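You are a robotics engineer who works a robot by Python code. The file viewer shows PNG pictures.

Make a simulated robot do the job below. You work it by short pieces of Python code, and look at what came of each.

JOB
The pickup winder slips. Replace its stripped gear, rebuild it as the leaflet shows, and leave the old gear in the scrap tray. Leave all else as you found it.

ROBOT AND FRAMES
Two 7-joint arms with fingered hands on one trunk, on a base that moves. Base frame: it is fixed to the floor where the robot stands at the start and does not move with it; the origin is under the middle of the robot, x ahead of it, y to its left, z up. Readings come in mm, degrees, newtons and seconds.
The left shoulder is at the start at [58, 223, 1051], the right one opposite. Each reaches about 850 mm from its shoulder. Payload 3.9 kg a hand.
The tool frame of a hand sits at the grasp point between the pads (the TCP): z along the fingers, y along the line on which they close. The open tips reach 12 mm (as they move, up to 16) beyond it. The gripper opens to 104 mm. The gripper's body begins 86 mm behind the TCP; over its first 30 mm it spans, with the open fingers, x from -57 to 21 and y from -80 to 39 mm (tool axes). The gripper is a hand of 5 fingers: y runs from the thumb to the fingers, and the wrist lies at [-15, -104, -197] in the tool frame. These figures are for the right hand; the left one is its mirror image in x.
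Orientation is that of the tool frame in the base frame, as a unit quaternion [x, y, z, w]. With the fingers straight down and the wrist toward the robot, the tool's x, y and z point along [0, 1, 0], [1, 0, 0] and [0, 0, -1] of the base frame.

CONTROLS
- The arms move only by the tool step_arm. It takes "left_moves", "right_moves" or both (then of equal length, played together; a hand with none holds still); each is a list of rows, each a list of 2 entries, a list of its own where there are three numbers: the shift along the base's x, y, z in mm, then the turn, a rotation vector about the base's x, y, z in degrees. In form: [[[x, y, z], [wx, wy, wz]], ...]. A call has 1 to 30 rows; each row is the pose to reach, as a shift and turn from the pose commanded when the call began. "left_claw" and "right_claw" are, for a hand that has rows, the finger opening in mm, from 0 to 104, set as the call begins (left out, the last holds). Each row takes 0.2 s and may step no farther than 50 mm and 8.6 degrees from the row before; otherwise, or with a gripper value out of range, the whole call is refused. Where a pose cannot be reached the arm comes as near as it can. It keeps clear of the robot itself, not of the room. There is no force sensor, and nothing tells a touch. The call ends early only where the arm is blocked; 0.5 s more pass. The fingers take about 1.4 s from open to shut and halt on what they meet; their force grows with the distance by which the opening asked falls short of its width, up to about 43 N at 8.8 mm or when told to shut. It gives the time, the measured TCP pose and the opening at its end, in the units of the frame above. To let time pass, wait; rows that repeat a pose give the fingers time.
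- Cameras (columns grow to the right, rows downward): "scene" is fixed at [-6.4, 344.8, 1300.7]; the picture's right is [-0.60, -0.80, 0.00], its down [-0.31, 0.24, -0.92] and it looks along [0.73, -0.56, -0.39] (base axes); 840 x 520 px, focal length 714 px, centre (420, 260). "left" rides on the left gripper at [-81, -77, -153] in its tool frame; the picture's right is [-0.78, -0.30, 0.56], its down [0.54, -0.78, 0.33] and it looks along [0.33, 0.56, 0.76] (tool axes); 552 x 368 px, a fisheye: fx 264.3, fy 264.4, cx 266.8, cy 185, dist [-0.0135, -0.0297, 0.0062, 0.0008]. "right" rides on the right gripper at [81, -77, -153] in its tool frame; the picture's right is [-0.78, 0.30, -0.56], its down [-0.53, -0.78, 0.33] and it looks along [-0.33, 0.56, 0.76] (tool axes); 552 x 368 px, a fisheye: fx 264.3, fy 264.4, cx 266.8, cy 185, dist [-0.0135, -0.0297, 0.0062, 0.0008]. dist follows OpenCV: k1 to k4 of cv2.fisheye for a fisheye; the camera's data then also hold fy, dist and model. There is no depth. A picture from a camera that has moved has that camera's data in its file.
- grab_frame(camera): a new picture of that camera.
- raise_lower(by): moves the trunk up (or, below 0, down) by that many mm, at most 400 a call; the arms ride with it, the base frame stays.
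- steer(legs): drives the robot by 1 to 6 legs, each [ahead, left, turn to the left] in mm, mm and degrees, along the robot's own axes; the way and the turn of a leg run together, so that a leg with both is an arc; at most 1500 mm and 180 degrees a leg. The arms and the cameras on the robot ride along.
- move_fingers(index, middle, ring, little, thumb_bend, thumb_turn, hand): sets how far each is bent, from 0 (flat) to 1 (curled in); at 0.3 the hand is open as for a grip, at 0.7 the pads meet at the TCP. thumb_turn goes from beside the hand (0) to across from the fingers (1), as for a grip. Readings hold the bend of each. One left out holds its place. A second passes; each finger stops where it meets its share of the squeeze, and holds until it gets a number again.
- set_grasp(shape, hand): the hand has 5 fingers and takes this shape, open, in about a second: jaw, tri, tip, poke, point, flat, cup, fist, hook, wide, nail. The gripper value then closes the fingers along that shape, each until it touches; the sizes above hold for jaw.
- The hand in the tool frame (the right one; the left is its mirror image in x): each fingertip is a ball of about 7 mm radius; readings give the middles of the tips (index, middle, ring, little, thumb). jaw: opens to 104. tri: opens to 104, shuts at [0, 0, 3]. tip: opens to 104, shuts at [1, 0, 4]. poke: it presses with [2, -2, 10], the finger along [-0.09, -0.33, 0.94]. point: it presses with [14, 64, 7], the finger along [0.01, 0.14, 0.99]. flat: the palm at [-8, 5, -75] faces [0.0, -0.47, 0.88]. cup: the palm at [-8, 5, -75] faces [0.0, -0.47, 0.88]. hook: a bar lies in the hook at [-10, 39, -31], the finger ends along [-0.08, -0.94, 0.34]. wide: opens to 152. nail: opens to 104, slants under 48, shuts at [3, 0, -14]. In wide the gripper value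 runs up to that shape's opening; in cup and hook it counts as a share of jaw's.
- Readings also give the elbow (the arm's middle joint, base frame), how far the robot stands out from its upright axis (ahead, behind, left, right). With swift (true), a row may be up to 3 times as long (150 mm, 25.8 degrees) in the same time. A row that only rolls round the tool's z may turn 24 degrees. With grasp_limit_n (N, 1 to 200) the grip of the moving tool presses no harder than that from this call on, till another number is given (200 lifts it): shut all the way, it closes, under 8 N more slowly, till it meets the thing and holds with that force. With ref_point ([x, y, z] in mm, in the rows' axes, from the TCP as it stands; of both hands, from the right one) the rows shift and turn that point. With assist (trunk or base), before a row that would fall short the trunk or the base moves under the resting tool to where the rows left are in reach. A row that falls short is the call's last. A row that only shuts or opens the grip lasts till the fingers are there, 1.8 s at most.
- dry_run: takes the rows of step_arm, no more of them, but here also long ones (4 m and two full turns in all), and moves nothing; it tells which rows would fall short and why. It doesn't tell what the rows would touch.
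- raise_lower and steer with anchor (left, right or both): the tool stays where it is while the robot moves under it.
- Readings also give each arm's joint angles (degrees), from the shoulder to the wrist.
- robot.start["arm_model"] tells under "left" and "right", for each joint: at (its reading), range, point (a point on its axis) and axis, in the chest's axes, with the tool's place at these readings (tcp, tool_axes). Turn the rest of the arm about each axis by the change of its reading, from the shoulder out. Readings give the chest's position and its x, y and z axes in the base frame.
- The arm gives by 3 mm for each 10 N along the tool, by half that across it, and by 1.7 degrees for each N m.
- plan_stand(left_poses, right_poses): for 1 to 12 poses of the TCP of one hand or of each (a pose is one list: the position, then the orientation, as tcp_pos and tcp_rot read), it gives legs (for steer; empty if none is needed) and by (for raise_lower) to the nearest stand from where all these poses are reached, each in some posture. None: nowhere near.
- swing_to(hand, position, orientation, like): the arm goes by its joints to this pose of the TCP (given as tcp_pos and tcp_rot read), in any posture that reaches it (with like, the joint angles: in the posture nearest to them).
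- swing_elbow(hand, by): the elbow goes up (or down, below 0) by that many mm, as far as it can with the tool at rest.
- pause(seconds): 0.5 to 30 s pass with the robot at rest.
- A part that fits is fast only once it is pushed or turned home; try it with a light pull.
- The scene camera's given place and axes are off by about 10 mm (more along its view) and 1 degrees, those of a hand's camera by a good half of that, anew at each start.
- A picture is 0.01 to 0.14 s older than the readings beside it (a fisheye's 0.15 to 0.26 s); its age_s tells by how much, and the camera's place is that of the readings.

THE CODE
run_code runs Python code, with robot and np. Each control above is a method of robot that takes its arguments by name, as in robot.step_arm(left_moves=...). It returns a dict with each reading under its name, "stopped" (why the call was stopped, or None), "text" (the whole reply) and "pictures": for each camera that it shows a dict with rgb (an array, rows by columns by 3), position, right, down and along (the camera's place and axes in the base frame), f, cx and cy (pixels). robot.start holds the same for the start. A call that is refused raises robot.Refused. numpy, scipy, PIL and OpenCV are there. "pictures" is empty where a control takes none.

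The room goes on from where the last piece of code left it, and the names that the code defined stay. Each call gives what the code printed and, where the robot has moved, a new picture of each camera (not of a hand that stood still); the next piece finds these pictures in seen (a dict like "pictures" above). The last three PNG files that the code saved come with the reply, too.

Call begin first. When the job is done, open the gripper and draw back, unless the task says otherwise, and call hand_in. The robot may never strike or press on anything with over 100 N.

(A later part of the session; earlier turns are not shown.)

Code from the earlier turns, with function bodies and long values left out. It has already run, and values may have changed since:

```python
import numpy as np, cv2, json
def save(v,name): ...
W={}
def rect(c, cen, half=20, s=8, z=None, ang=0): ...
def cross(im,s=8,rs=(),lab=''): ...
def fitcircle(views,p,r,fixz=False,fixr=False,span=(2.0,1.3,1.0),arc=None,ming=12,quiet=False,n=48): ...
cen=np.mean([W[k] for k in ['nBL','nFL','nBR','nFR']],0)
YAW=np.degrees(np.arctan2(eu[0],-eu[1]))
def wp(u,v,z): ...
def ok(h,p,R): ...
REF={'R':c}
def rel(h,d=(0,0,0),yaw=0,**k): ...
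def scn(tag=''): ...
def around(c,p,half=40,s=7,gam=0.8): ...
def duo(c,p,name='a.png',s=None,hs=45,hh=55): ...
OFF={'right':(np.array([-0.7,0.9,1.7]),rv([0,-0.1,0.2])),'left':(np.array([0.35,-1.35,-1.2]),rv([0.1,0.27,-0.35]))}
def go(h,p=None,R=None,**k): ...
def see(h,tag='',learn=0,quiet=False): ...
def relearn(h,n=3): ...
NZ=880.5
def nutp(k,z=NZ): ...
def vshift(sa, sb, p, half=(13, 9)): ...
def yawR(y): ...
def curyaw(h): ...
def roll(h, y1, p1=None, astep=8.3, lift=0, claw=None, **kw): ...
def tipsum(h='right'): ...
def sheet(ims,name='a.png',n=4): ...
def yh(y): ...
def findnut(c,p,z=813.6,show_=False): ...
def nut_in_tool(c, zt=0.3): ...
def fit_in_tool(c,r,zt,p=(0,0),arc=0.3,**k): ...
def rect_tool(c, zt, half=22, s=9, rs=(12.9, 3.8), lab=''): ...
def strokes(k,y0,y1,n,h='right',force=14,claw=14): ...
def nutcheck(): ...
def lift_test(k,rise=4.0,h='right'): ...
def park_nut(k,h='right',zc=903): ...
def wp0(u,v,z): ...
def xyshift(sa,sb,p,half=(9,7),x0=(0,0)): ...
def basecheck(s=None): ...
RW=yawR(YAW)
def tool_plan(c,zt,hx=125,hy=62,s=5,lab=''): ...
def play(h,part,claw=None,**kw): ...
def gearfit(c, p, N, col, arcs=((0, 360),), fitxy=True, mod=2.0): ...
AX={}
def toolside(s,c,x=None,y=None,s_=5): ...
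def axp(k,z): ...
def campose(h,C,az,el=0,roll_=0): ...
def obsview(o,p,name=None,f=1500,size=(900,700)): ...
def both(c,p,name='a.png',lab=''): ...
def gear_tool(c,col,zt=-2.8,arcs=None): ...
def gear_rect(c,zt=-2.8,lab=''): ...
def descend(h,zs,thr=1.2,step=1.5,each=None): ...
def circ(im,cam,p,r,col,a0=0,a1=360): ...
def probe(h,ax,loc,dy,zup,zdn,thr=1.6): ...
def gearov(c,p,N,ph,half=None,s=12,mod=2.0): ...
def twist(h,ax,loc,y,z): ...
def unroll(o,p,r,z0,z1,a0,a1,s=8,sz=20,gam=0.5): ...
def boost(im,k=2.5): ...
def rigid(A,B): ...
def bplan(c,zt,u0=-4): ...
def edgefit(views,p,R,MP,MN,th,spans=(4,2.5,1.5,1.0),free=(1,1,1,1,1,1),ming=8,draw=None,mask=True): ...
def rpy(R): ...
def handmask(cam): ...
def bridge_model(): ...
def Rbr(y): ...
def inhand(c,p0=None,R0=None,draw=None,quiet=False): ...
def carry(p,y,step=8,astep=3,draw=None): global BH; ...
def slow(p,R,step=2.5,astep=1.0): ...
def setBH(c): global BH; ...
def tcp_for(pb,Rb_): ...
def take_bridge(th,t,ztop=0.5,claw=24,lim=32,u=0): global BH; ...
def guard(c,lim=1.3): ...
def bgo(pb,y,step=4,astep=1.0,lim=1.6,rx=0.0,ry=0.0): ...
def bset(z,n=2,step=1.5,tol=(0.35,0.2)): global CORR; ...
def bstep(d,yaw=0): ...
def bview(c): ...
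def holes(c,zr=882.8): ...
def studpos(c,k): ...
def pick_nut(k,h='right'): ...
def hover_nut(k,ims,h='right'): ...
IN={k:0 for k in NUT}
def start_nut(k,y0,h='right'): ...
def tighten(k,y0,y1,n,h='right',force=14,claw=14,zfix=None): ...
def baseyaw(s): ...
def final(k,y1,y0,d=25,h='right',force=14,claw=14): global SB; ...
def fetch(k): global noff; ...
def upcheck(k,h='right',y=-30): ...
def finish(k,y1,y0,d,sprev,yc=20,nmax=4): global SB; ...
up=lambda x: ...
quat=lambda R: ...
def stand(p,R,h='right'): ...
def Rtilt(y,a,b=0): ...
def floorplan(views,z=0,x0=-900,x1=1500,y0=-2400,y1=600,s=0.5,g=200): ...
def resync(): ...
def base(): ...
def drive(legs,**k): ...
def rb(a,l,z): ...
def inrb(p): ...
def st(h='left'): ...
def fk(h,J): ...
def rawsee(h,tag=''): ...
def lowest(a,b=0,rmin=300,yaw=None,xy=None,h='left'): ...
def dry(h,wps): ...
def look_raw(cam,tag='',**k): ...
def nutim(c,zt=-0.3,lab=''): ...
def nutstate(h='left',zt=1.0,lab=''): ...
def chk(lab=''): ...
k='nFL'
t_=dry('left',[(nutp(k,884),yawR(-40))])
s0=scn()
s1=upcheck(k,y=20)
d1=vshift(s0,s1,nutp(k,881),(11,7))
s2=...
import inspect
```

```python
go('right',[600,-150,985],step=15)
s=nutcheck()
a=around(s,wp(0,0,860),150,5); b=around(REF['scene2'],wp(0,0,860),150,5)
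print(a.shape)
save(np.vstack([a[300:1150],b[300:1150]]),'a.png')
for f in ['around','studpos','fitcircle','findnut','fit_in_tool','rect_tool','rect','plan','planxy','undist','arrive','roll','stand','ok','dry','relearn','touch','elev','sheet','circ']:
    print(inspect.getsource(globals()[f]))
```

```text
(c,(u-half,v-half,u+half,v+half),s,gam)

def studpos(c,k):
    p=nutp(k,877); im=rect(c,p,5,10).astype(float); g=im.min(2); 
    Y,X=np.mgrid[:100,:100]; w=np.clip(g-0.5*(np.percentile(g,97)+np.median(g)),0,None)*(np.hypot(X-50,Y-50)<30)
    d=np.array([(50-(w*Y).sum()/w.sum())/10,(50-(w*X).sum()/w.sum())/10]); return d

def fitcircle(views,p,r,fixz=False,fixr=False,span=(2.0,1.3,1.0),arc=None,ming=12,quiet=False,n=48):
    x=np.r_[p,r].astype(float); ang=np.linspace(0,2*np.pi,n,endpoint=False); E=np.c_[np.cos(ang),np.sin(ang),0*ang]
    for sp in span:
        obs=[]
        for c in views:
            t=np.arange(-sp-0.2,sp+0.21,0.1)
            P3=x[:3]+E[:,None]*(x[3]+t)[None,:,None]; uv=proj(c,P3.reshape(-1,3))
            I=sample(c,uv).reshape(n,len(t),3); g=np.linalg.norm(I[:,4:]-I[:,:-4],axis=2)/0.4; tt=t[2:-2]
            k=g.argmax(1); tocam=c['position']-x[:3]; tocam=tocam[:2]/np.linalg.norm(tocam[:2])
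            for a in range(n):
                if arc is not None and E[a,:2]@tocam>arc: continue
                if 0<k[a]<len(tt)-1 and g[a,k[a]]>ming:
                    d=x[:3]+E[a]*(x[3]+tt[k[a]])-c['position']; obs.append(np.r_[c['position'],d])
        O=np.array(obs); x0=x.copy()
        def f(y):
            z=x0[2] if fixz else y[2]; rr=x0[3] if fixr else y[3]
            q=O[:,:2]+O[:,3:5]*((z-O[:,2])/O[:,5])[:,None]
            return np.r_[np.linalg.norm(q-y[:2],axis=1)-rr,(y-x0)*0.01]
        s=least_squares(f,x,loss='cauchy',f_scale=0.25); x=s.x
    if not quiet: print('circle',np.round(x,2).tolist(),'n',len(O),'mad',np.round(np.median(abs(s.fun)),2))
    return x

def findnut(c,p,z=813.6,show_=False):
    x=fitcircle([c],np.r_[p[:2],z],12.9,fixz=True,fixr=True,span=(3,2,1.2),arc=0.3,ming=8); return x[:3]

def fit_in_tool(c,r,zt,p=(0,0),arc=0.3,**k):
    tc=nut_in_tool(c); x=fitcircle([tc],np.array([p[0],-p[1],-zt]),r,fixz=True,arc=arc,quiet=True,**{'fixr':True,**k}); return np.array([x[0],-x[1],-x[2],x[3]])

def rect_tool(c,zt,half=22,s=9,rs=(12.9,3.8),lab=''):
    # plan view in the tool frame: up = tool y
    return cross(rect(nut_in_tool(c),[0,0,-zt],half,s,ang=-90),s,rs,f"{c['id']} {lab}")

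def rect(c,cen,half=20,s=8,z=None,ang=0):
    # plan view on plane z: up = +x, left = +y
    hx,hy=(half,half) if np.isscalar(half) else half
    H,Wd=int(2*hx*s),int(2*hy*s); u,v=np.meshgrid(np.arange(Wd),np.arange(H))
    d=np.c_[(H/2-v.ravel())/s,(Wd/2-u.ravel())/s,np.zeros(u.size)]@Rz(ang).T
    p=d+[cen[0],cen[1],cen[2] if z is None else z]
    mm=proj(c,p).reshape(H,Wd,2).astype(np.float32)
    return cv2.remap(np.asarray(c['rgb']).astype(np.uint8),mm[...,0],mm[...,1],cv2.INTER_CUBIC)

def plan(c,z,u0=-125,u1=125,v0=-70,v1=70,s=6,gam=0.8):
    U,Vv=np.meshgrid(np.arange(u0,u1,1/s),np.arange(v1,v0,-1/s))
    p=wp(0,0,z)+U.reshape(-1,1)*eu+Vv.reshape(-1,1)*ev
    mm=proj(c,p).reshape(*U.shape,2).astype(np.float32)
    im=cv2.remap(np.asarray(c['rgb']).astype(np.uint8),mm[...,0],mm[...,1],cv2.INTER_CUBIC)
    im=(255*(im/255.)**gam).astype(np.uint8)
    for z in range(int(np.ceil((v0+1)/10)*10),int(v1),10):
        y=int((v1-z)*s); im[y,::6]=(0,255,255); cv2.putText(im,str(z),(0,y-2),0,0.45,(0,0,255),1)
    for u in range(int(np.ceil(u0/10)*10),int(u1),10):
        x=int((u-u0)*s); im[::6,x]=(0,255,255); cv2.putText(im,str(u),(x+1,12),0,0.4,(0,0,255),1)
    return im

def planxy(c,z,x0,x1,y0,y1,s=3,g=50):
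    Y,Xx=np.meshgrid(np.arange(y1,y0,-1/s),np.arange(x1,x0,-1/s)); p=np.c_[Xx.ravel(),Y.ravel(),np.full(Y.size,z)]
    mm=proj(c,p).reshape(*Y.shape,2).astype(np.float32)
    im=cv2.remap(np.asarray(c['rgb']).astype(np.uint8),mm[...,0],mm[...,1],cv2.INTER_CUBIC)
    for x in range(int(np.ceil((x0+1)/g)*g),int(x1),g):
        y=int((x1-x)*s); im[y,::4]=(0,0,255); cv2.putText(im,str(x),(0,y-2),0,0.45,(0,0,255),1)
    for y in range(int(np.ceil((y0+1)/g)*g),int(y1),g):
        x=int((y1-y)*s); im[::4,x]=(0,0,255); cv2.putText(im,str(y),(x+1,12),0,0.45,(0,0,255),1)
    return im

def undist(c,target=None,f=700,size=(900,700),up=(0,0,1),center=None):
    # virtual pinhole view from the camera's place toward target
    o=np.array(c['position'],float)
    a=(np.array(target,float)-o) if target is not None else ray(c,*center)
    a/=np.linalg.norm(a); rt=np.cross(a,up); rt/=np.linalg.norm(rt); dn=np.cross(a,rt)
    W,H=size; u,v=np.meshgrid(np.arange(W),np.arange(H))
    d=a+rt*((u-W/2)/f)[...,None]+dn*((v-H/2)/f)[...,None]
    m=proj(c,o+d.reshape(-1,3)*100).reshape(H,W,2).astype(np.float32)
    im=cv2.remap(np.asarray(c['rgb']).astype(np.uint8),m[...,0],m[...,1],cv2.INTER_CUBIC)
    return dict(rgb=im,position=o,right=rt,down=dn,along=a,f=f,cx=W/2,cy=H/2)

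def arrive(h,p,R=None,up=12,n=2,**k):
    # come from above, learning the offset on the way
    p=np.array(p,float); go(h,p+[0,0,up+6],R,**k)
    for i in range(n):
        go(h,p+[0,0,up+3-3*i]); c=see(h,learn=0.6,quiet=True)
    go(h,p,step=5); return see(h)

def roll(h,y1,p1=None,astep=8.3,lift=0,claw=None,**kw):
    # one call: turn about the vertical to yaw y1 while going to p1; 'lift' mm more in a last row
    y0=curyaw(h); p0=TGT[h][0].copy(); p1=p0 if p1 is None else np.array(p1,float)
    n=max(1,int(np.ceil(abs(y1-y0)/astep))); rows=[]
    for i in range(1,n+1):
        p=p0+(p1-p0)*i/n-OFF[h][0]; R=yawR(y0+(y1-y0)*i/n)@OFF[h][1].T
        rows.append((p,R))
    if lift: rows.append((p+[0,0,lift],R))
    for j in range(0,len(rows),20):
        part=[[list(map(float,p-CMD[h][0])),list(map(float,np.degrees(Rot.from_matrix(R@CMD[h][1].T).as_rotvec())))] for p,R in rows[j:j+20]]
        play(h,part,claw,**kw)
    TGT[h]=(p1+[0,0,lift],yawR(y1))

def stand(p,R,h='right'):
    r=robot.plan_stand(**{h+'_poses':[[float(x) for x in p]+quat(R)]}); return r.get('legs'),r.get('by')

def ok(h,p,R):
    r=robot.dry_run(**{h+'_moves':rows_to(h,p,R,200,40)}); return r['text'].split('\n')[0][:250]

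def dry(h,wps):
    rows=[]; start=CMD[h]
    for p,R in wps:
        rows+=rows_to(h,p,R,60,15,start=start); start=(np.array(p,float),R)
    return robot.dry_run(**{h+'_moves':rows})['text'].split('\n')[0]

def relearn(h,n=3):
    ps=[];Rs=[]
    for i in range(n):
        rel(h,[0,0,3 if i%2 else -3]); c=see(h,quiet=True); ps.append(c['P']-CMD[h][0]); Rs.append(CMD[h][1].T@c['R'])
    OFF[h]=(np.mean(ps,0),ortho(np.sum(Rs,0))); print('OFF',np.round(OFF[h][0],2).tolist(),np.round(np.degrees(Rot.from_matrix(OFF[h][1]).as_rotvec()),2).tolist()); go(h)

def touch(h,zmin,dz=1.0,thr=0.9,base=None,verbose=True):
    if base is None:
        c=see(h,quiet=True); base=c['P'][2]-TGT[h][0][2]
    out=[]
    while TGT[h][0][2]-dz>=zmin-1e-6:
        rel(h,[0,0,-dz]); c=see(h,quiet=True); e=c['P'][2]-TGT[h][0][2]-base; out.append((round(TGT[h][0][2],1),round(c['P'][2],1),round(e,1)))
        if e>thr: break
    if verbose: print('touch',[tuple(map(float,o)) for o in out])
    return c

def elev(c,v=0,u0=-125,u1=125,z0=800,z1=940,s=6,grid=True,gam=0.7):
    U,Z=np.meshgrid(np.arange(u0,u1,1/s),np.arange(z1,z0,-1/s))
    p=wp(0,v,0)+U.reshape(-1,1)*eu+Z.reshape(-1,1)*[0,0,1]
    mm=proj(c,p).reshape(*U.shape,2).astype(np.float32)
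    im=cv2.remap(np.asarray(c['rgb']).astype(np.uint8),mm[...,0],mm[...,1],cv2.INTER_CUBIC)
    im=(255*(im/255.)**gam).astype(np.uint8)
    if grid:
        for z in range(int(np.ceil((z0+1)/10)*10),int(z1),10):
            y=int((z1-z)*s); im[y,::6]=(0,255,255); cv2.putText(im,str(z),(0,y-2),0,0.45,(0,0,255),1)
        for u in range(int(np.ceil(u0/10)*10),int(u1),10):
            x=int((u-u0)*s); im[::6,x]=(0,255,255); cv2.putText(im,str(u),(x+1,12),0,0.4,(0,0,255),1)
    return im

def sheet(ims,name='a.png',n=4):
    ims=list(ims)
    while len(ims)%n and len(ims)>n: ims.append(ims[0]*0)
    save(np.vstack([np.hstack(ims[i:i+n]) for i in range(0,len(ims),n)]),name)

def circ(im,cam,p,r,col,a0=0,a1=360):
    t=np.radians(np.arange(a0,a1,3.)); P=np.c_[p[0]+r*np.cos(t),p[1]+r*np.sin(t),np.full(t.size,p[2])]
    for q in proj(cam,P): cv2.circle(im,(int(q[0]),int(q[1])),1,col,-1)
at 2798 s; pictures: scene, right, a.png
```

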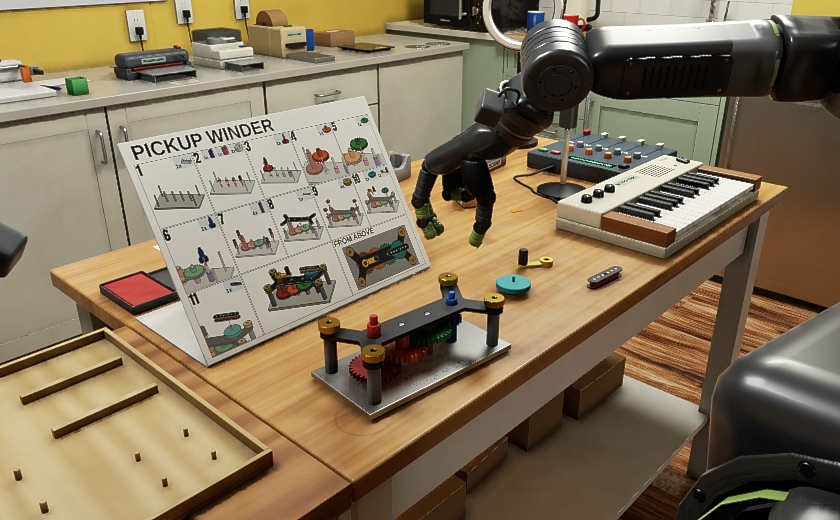

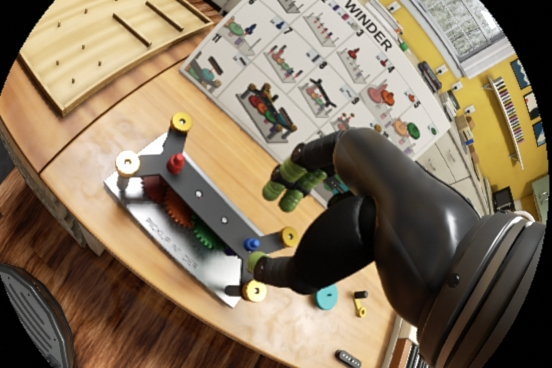

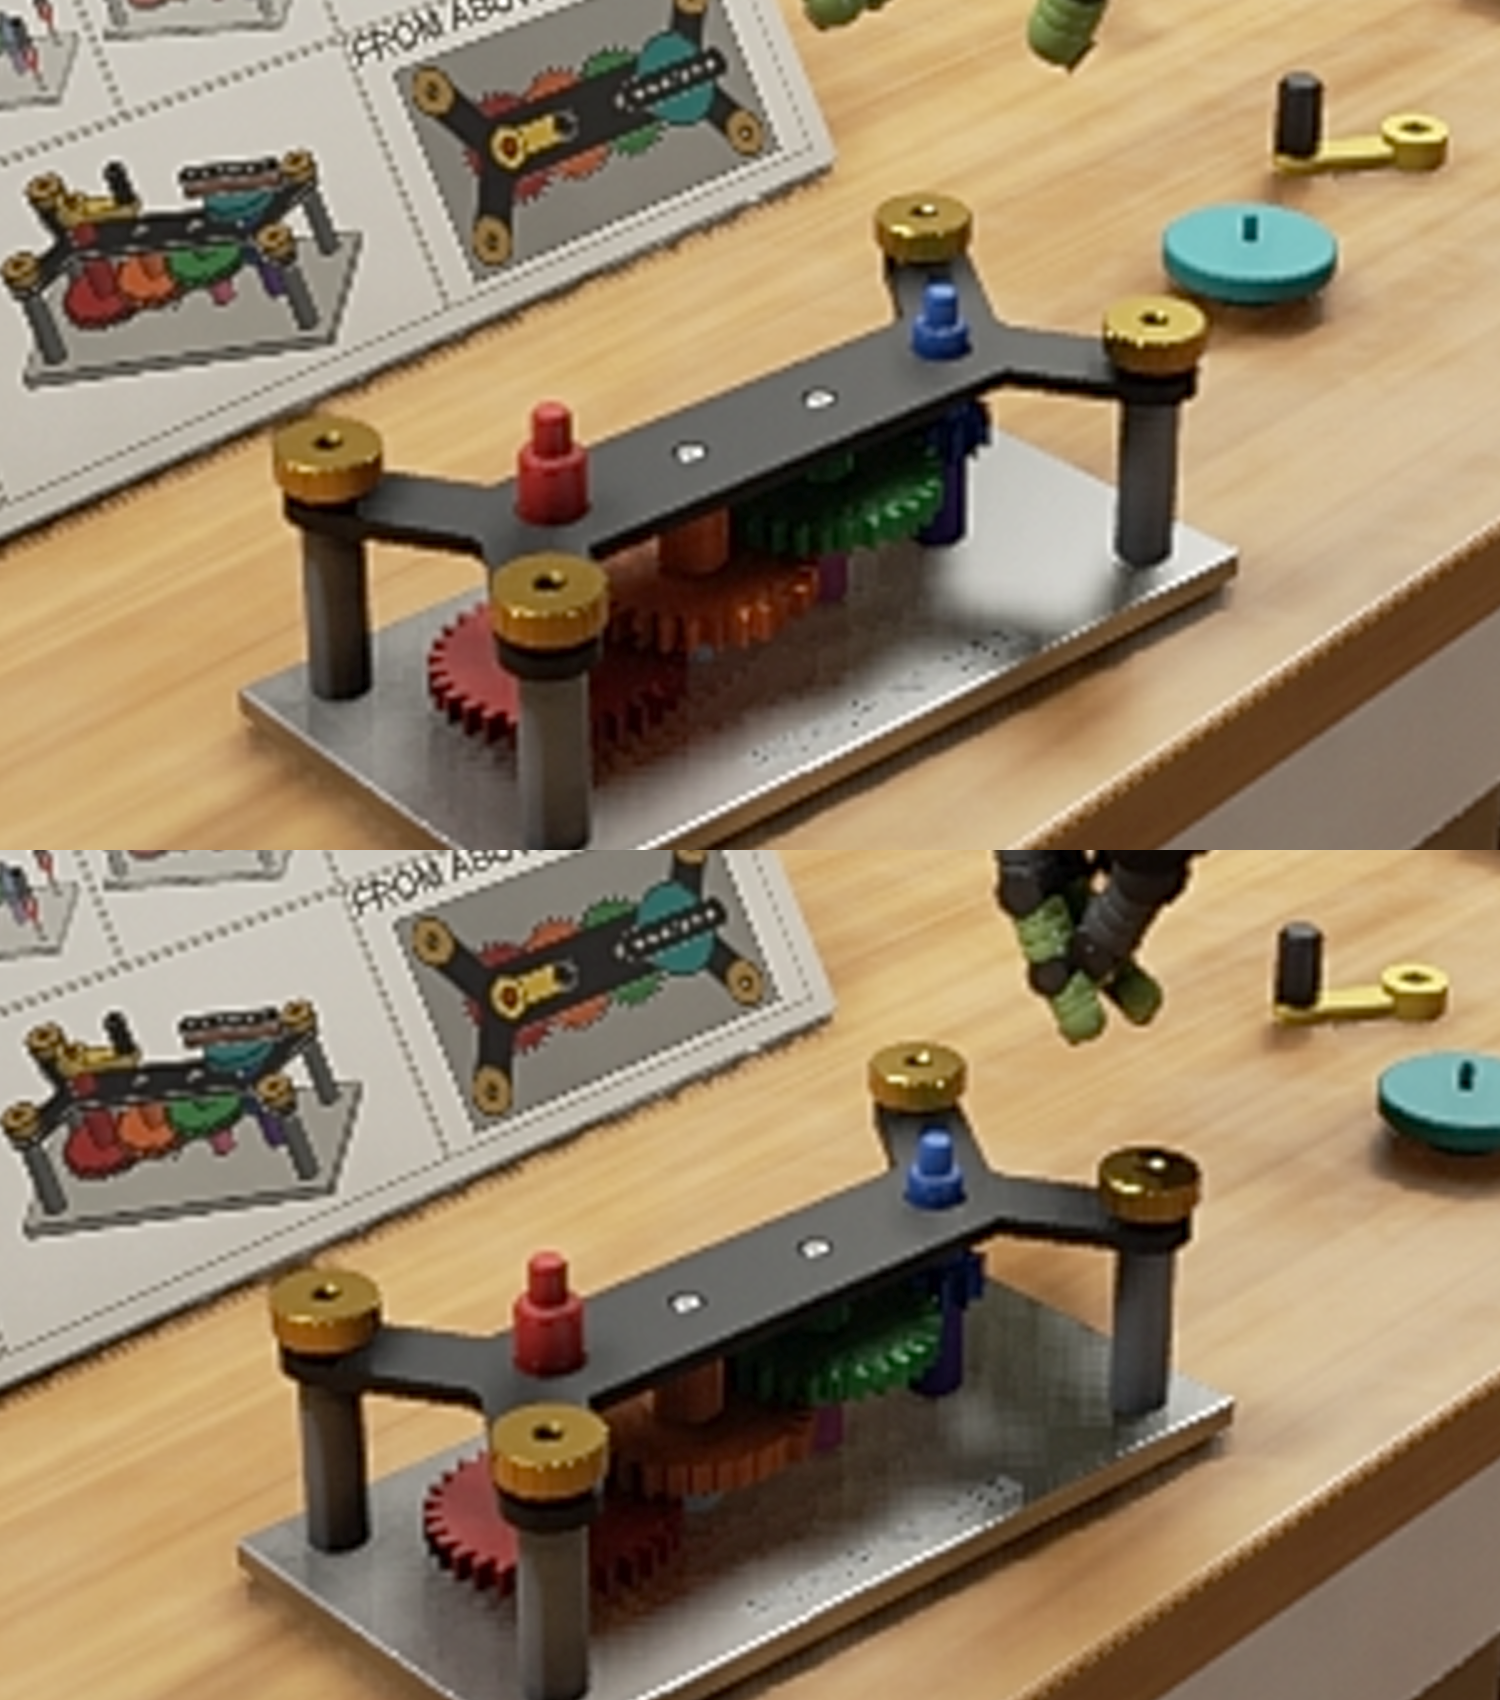

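```python
s=nutcheck()
print(AX, cen, YAW, OFF['right'])
views=[]
for p,y in [([600,-60,950],0),([640,-70,950],40),([610,-185,950],10),([650,-180,950],50)]:
    go('right',p,yawR(y),step=15,astep=6); views.append(see('right'))
V1=views
for k,z,r in [('red',894.5,4.5),('blue',883.8,4.5)]:
    pass
ims=[]
for c in views:
    ims.append(cross(rect(c,[630.6,-55.2,894.5],14,14),14,(4.5,8),str(c['id'])))
for c in views:
    ims.append(cross(rect(c,[642,-182.3,883.8],14,14),14,(4.0,8),str(c['id'])))
sheet(ims)
```

```text
{'nFR': (-3.0, 0.32), 'nBR': (-0.05, 0.87), 'nFL': (-0.0, 0.96), 'nBL': (0.25, 0.96)} base (0.15, 0.97) (-1.35, 0.91)
{'orange': array([634.7, -97.4, 866.6]), 'green': array([ 638.5, -139.7,  866.6]), 'red': array([630.6, -55.2, 894.5]), 'blue': array([ 642. , -182.3,  883.8])} [ 636.5 -118.5  880.2] 5.131053822270808 (array([-0.3,  0.3,  0.4]), array([[ 1., -0.,  0.],
       [ 0.,  1., -0.],
       [-0.,  0.,  1.]]))
see right 980  tool [600.6, -61.5, 951.3] off tgt [0.6, -1.5, 1.3] [-0.1, 0.3, 0.2] gap 41.1 tips [[9.1, 26.4, 4.1], [-8.1, 26.8, 4.1], [0.3, -28.6, 3.0]]
see right 981  tool [640.3, -70.7, 950.8] off tgt [0.3, -0.7, 0.8] [0.1, 0.1, 0.0] gap 41.1 tips [[9.1, 26.4, 4.1], [-8.1, 26.8, 4.1], [0.3, -28.6, 3.0]]
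see right 982  tool [609.6, -185.3, 951.3] off tgt [-0.4, -0.3, 1.3] [-0.2, 0.2, 0.2] gap 41.1 tips [[9.1, 26.4, 4.1], [-8.1, 26.8, 4.1], [0.3, -28.6, 3.0]]
see right 983  tool [650.3, -180.4, 950.4] off tgt [0.3, -0.4, 0.4] [-0.2, 0.1, 0.2] gap 41.1 tips [[9.1, 26.4, 4.1], [-8.1, 26.8, 4.1], [0.3, -28.6, 3.0]]
at 2807 s; pictures: scene, right, a.png
```

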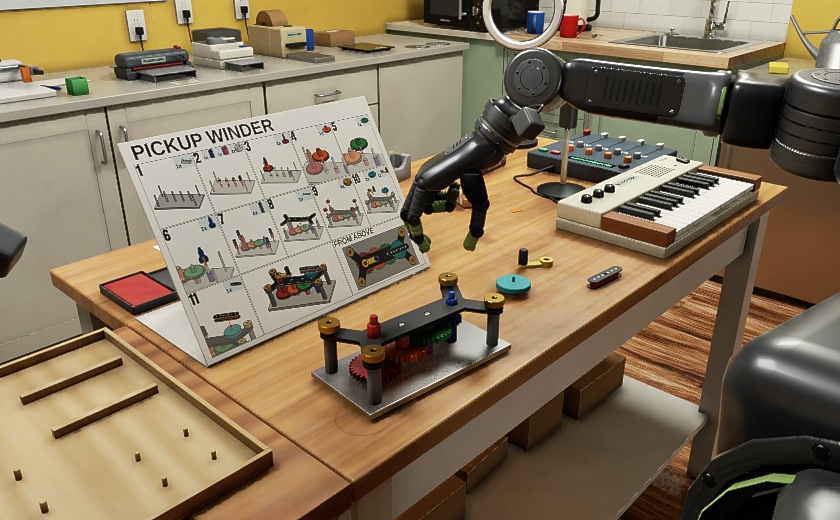

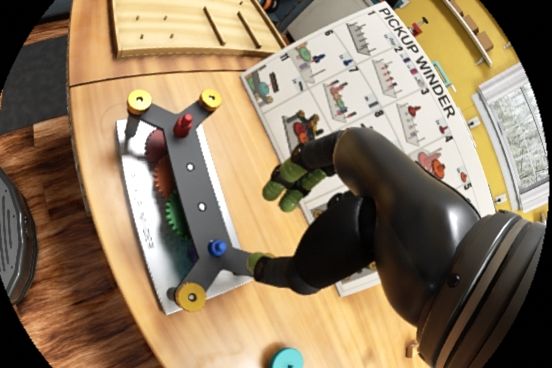

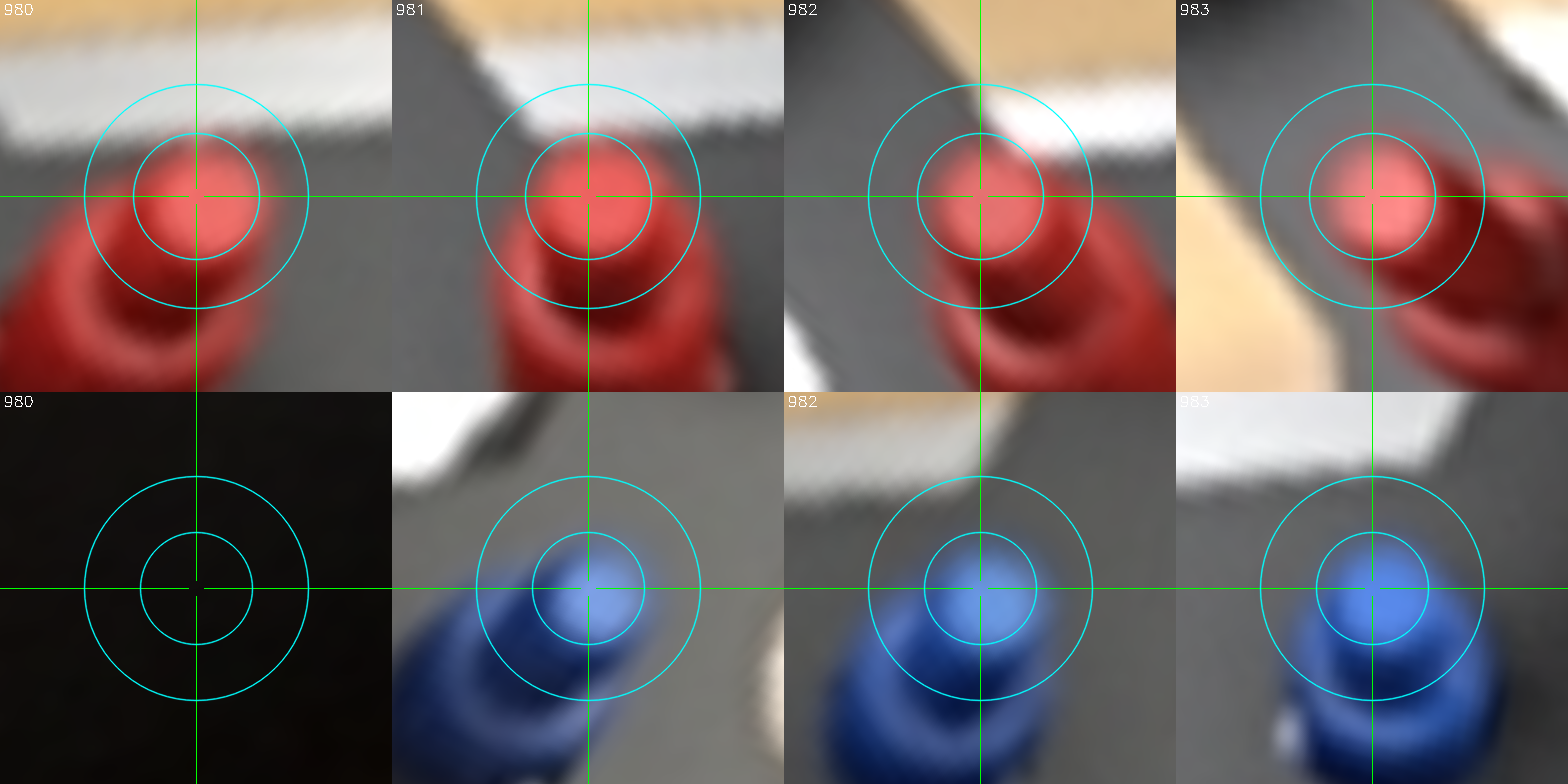

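```python
AX['red']=np.array([630.2,-55.8,894.5]); AX['blue']=np.array([641.2,-182.9,883.8])
go('right',[680,-380,930],yawR(0),step=20,astep=6); c1=see('right')
for y in [0,-20,-35,-50]:
    print(y,ok('right',[750,-476,812],yawR(y)))
    print('   ',stand([750,-476,812],yawR(y)))
st('right')
save(obsview(c1,[750,-460,810],f=1200),'a.png')
```

```text
see right 984  tool [680.4, -381.3, 931.0] off tgt [0.4, -1.3, 1.0] [0.0, 0.2, -0.1] gap 41.1 tips [[9.1, 26.4, 4.1], [-8.1, 26.8, 4.1], [0.3, -28.6, 3.0]]
0 right hand would fall short: row 1 (row 1: joint 4 at its end (1 is at the shoulder); short by 50.0 mm and 0.0 degrees; the last pose is in reach with the trunk moved by -100.0 mm; with assist the robot looks for a place from which the rows are in re
    ([[150.0, -75.0, 0.0]], 0.0)
-20 right hand would fall short: row 1 (row 1: the arm is stretched; short by 35.0 mm and 4.0 degrees; the last pose is in reach with the trunk moved by -50.0 mm; with assist the robot looks for a place from which the rows are in reach)
    ([[150.0, -75.0, 0.0]], 0.0)
-35 right hand would fall short: row 1 (row 1: the arm is stretched; short by 33.0 mm and 7.0 degrees; the last pose is in reach with the trunk moved by -50.0 mm; with assist the robot looks for a place from which the rows are in reach)
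    ([[150.0, -75.0, 0.0]], 0.0)
-50 right hand would fall short: row 2 (row 2: the arm is stretched; short by 36.0 mm and 10.0 degrees; the last pose is in reach with the trunk moved by -200.0 mm; with assist the robot looks for a place from which the rows are in reach)
    ([[150.0, -75.0, 0.0]], 0.0)
tcp [ 679. -380.  931.] elbow [ 275. -447. 1141.] chest [   3.    2. 1106.] J [107, 46, -105, 62, 89, -51, 18] [-221.0, 170.0] [744.0, 406.0, 589.0, 517.0]
at 2811 s; pictures: scene, right, a.png
```

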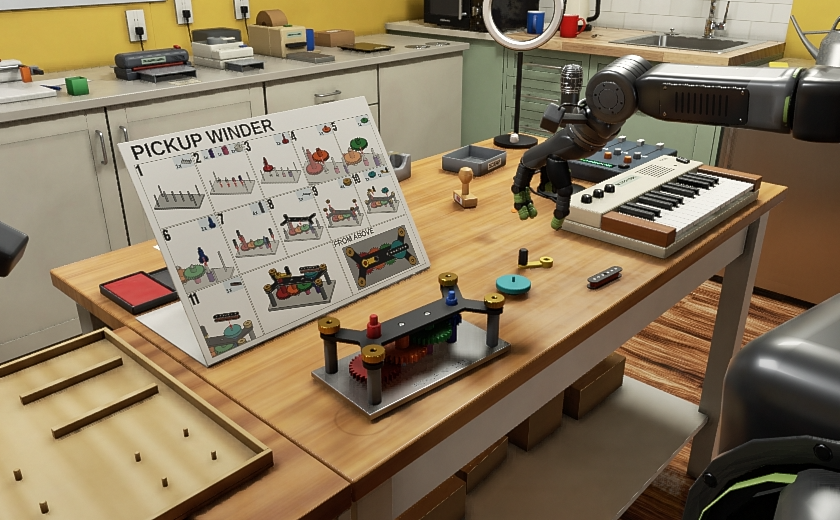

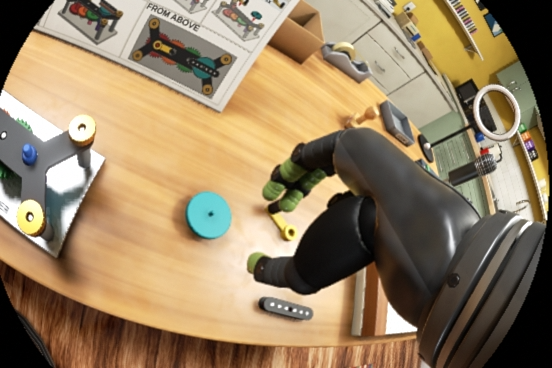

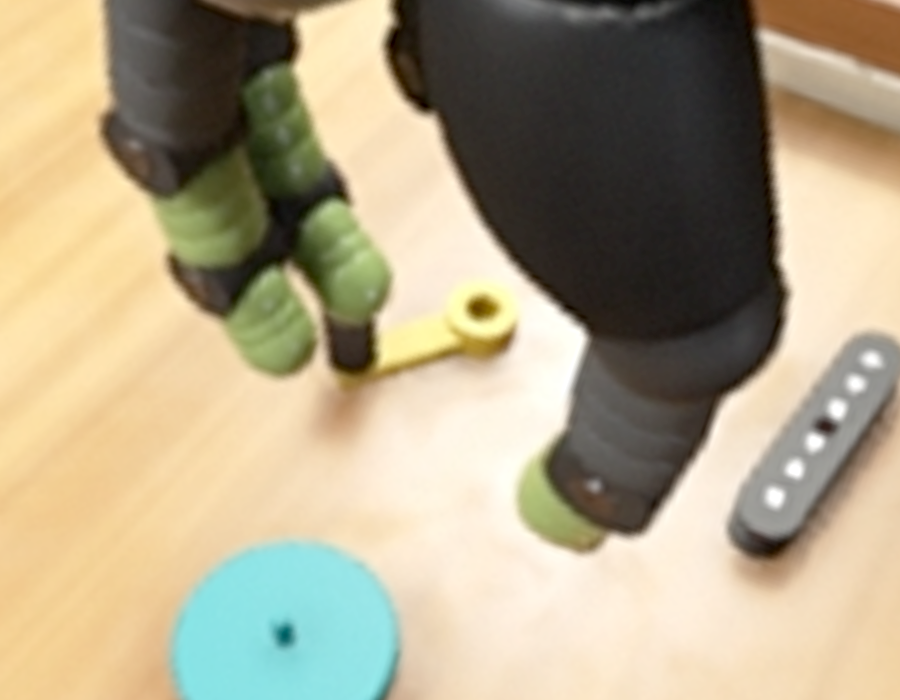

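```python
go('right',[620,-380,950],yawR(0),step=20,astep=6)
drive([[90,-45,0]])
print(base()); c1=see('right')
for y in [0,-20,-35]:
    print(y,dry('right',[([750,-476,880],yawR(y)),([750,-476,812],yawR(y)),([750,-476,930],yawR(y)),([630,-56,930],yawR(0)),([630,-56,893],yawR(0))]))
st('right')
```

```text
base [ 90.9 -46.8  -0.1]  stands out [682.0, 406.0, 588.0, 557.0]
[ 90.9 -46.8  -0.1]
see right 985  tool [709.0, -425.2, 951.9] off tgt [0.3, 0.3, 0.2] [0.0, 0.0, 0.0] gap 41.1 tips [[9.1, 26.4, 4.1], [-8.1, 26.8, 4.1], [0.3, -28.6, 3.0]]
0 every row is in reach
-20 every row is in reach
-35 every row is in reach
tcp [ 619. -378.  951.] elbow [ 228. -487. 1154.] chest [   0.    0. 1106.] J [113, 57, -107, 81, 84, -55, 27] [-223.0, 169.0] [683.0, 405.0, 588.0, 557.0]
at 2815 s; pictures: scene, right, left
```

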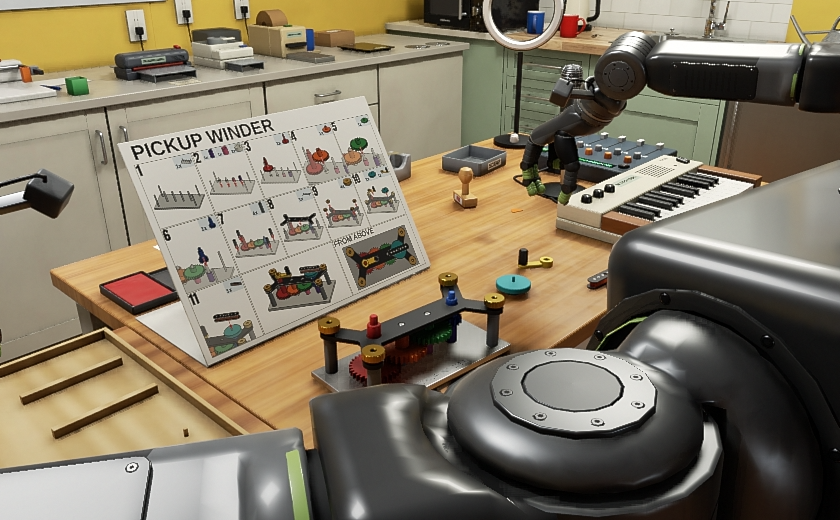

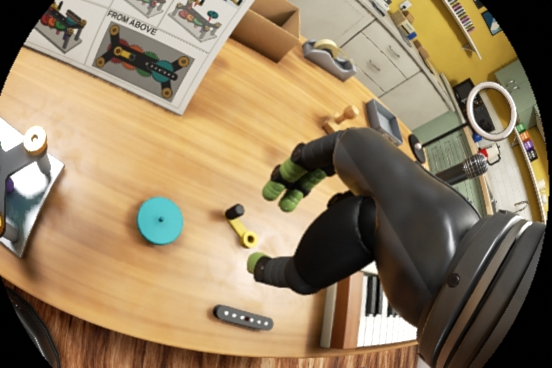

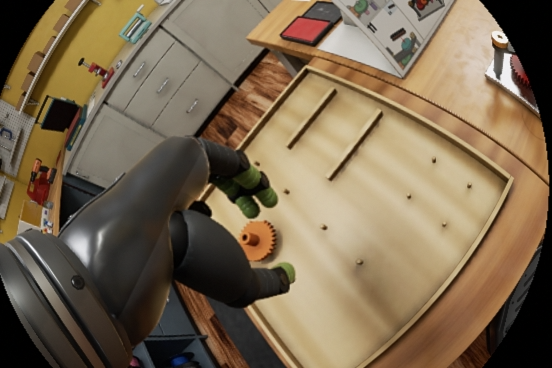

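```python
views=[]
for p,y in [([748,-474,890],0),([750,-476,875],-35)]:
    go('right',p,yawR(y),step=15,astep=6); views.append(see('right',learn=0.5))
V2=views
x=fitcircle(views,[750,-476,812.2],11,fixz=True,span=(4,2,1.2),arc=0.3)
x2=fitcircle(views,x[:3],11,span=(1.5,1.2),arc=0.3)
ims=[cross(rect(c,x[:3]+[8,15,0],45,7),7,(),str(c['id'])) for c in views]+[cross(rect(c,x[:3],22.5,14),14,(4.5,11),str(c['id'])) for c in views]
sheet(ims,n=2)
```

```text
see right 986  tool [747.5, -473.3, 890.2] off tgt [-0.5, 0.7, 0.2] [0.1, 0.2, 0.0] gap 41.1 tips [[9.1, 26.4, 4.1], [-8.1, 26.8, 4.1], [0.3, -28.6, 3.0]]
see right 987  tool [750.7, -476.9, 875.5] off tgt [0.7, -0.9, 0.5] [0.2, -0.0, 0.1] gap 41.1 tips [[9.1, 26.4, 4.1], [-8.1, 26.8, 4.1], [0.3, -28.6, 3.0]]
circle [750.91, -479.97, 812.2, 7.88] n 41 mad 0.16
circle [753.02, -476.99, 812.11, 11.24] n 33 mad 0.17
at 2819 s; pictures: scene, right, a.png
```

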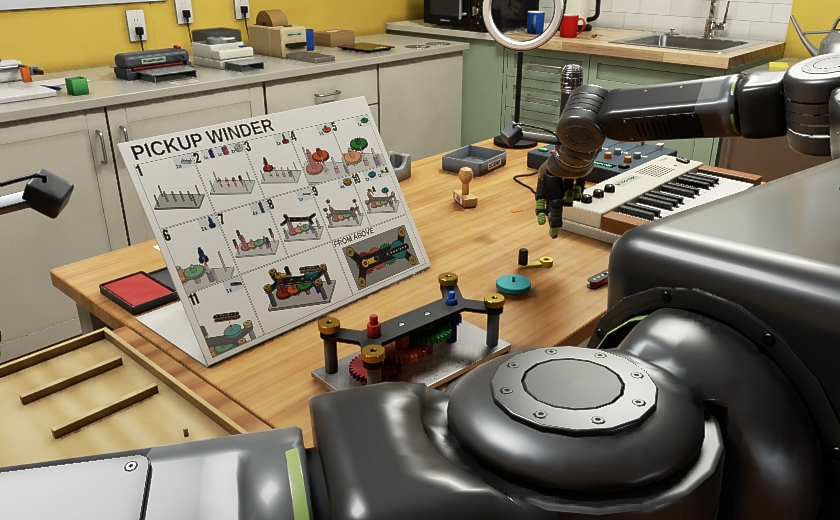

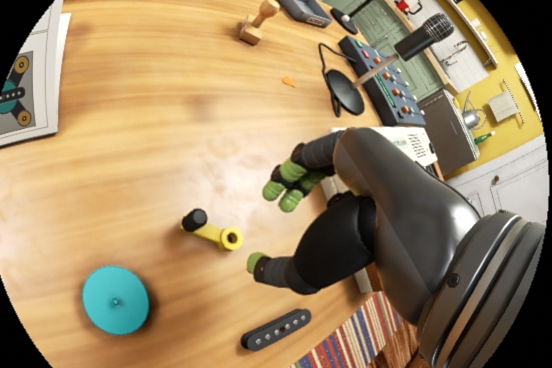

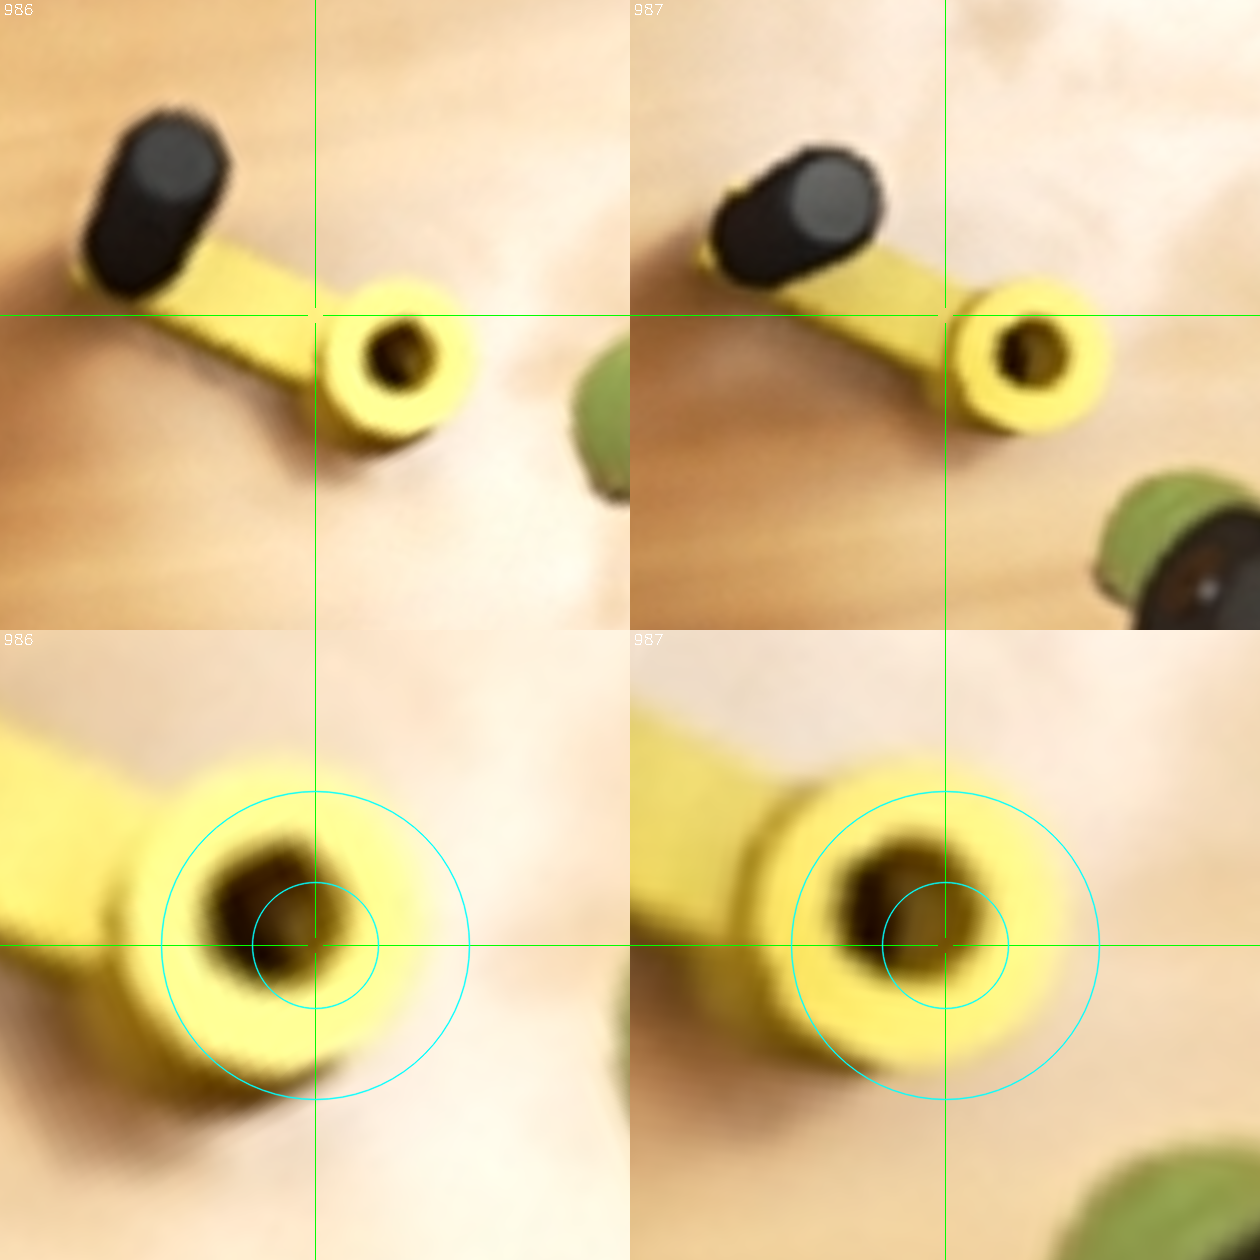

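```python
HUB=np.array([753.1,-477.2,812.9]); R=yawR(-40); HUBT=HUB-R[:,1]*0.8
go('right',HUBT+[0,0,45],R,claw=36,step=8); c=see('right',learn=0.6)
go('right',HUBT+[0,0,22],step=6); c=see('right',learn=0.6)
go('right',HUBT+[0,0,14],step=4); c=see('right',learn=0.6)
ca=c
o,c=descend('right',[821,817,814.5,812.9],thr=1.5,step=2.5)
c=see('right')
save(np.hstack([rect_tool(ca,ca['P'][2]-812.2,half=30,s=10,rs=(11,4.5)),rect_tool(c,c['P'][2]-812.2,half=30,s=10,rs=(11,4.5))]),'b.png')
duo(c,HUB)
```

```text
few matches 6
see right 988  tool [751.9, -476.6, 858.4] off tgt [-0.6, 0.1, 0.5] [-0.2, -0.1, -0.2] gap 36.7 tips [[8.7, 25.0, 4.0], [-8.2, 24.6, 4.1], [-0.1, -26.0, 2.6]]
few matches 6
see right 989  tool [752.8, -476.8, 834.7] off tgt [0.3, -0.1, -0.2] [-0.2, -0.1, -0.2] gap 37.3 tips [[8.7, 25.0, 4.0], [-8.2, 24.6, 4.1], [-0.1, -26.0, 2.6]]
few matches 6
see right 990  tool [752.4, -476.7, 828.4] off tgt [-0.0, -0.0, 1.5] [0.0, 0.3, 0.4] gap 37.3 tips [[8.7, 25.0, 4.0], [-8.2, 24.6, 4.1], [-0.1, -26.0, 2.6]]
few matches 4
z 821: [-1.1, 0.5, -0.7]; few matches 5
z 817: [1.2, 0.3, -1.1]; few matches 6
z 814.5: [0.6, 0.3, -1.5]; few matches 5
z 812.9: [0.2, 0.3, -0.2]; 
few matches 6
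see right 995  tool [752.6, -476.5, 812.7] off tgt [0.2, 0.2, -0.2] [0.2, -0.3, -0.2] gap 37.3 tips [[8.7, 25.0, 4.0], [-8.2, 24.6, 4.1], [-0.1, -26.0, 2.6]]
at 2829 s; pictures: scene, right, b.png, a.png
```

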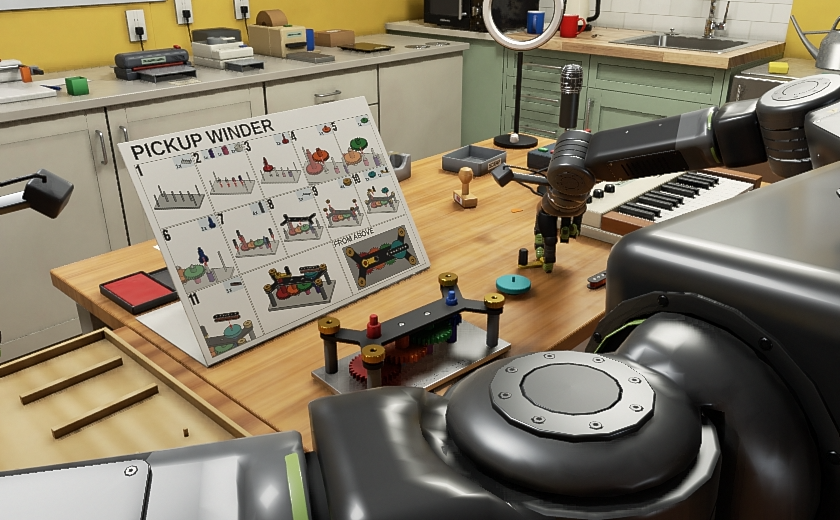

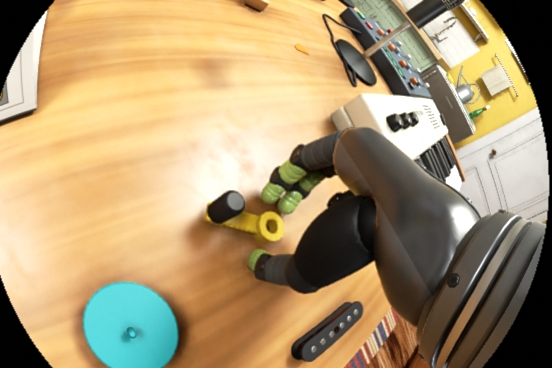

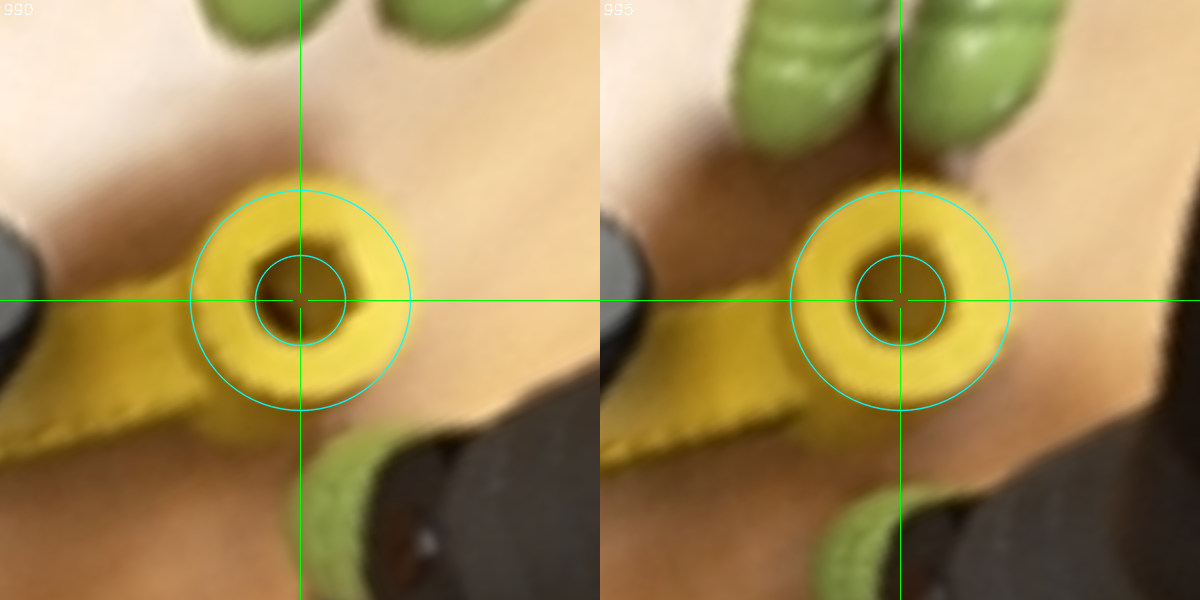

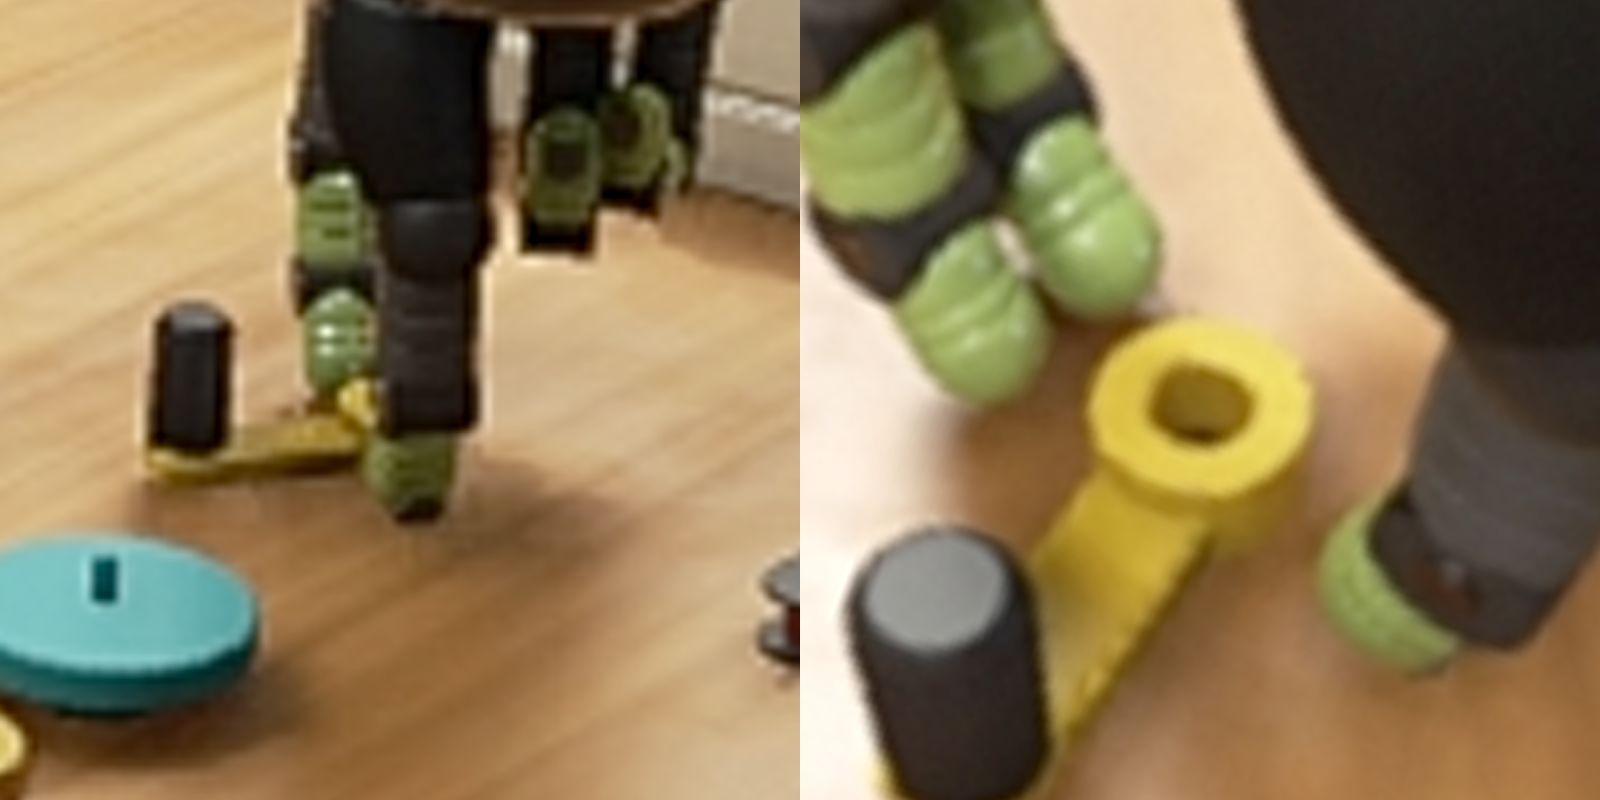

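```python
go('right',claw=11,grasp_limit_n=14); c=see('right'); a=rect_tool(c,0.6,half=30,s=10,rs=(11,4.5))
rel('right',[0,0,8],step=3); c=see('right'); b=rect_tool(c,0.6,half=30,s=10,rs=(11,4.5))
save(np.hstack([a,b]),'b.png'); duo(c,c['P'])
```

```text
few matches 6
see right 997  tool [752.7, -476.5, 812.8] off tgt [0.2, 0.2, -0.1] [0.1, -0.3, -0.2] gap 16.7 tips [[9.0, 14.9, 3.8], [-9.3, 14.8, 3.1], [-0.8, -14.1, 2.6]]
few matches 5
see right 998  tool [752.9, -476.4, 819.4] off tgt [0.4, 0.3, -1.5] [0.2, -0.3, -0.2] gap 16.7 tips [[9.0, 14.9, 3.8], [-9.3, 14.8, 3.1], [-0.8, -14.1, 2.6]]
at 2832 s; pictures: scene, right, b.png, a.png
```

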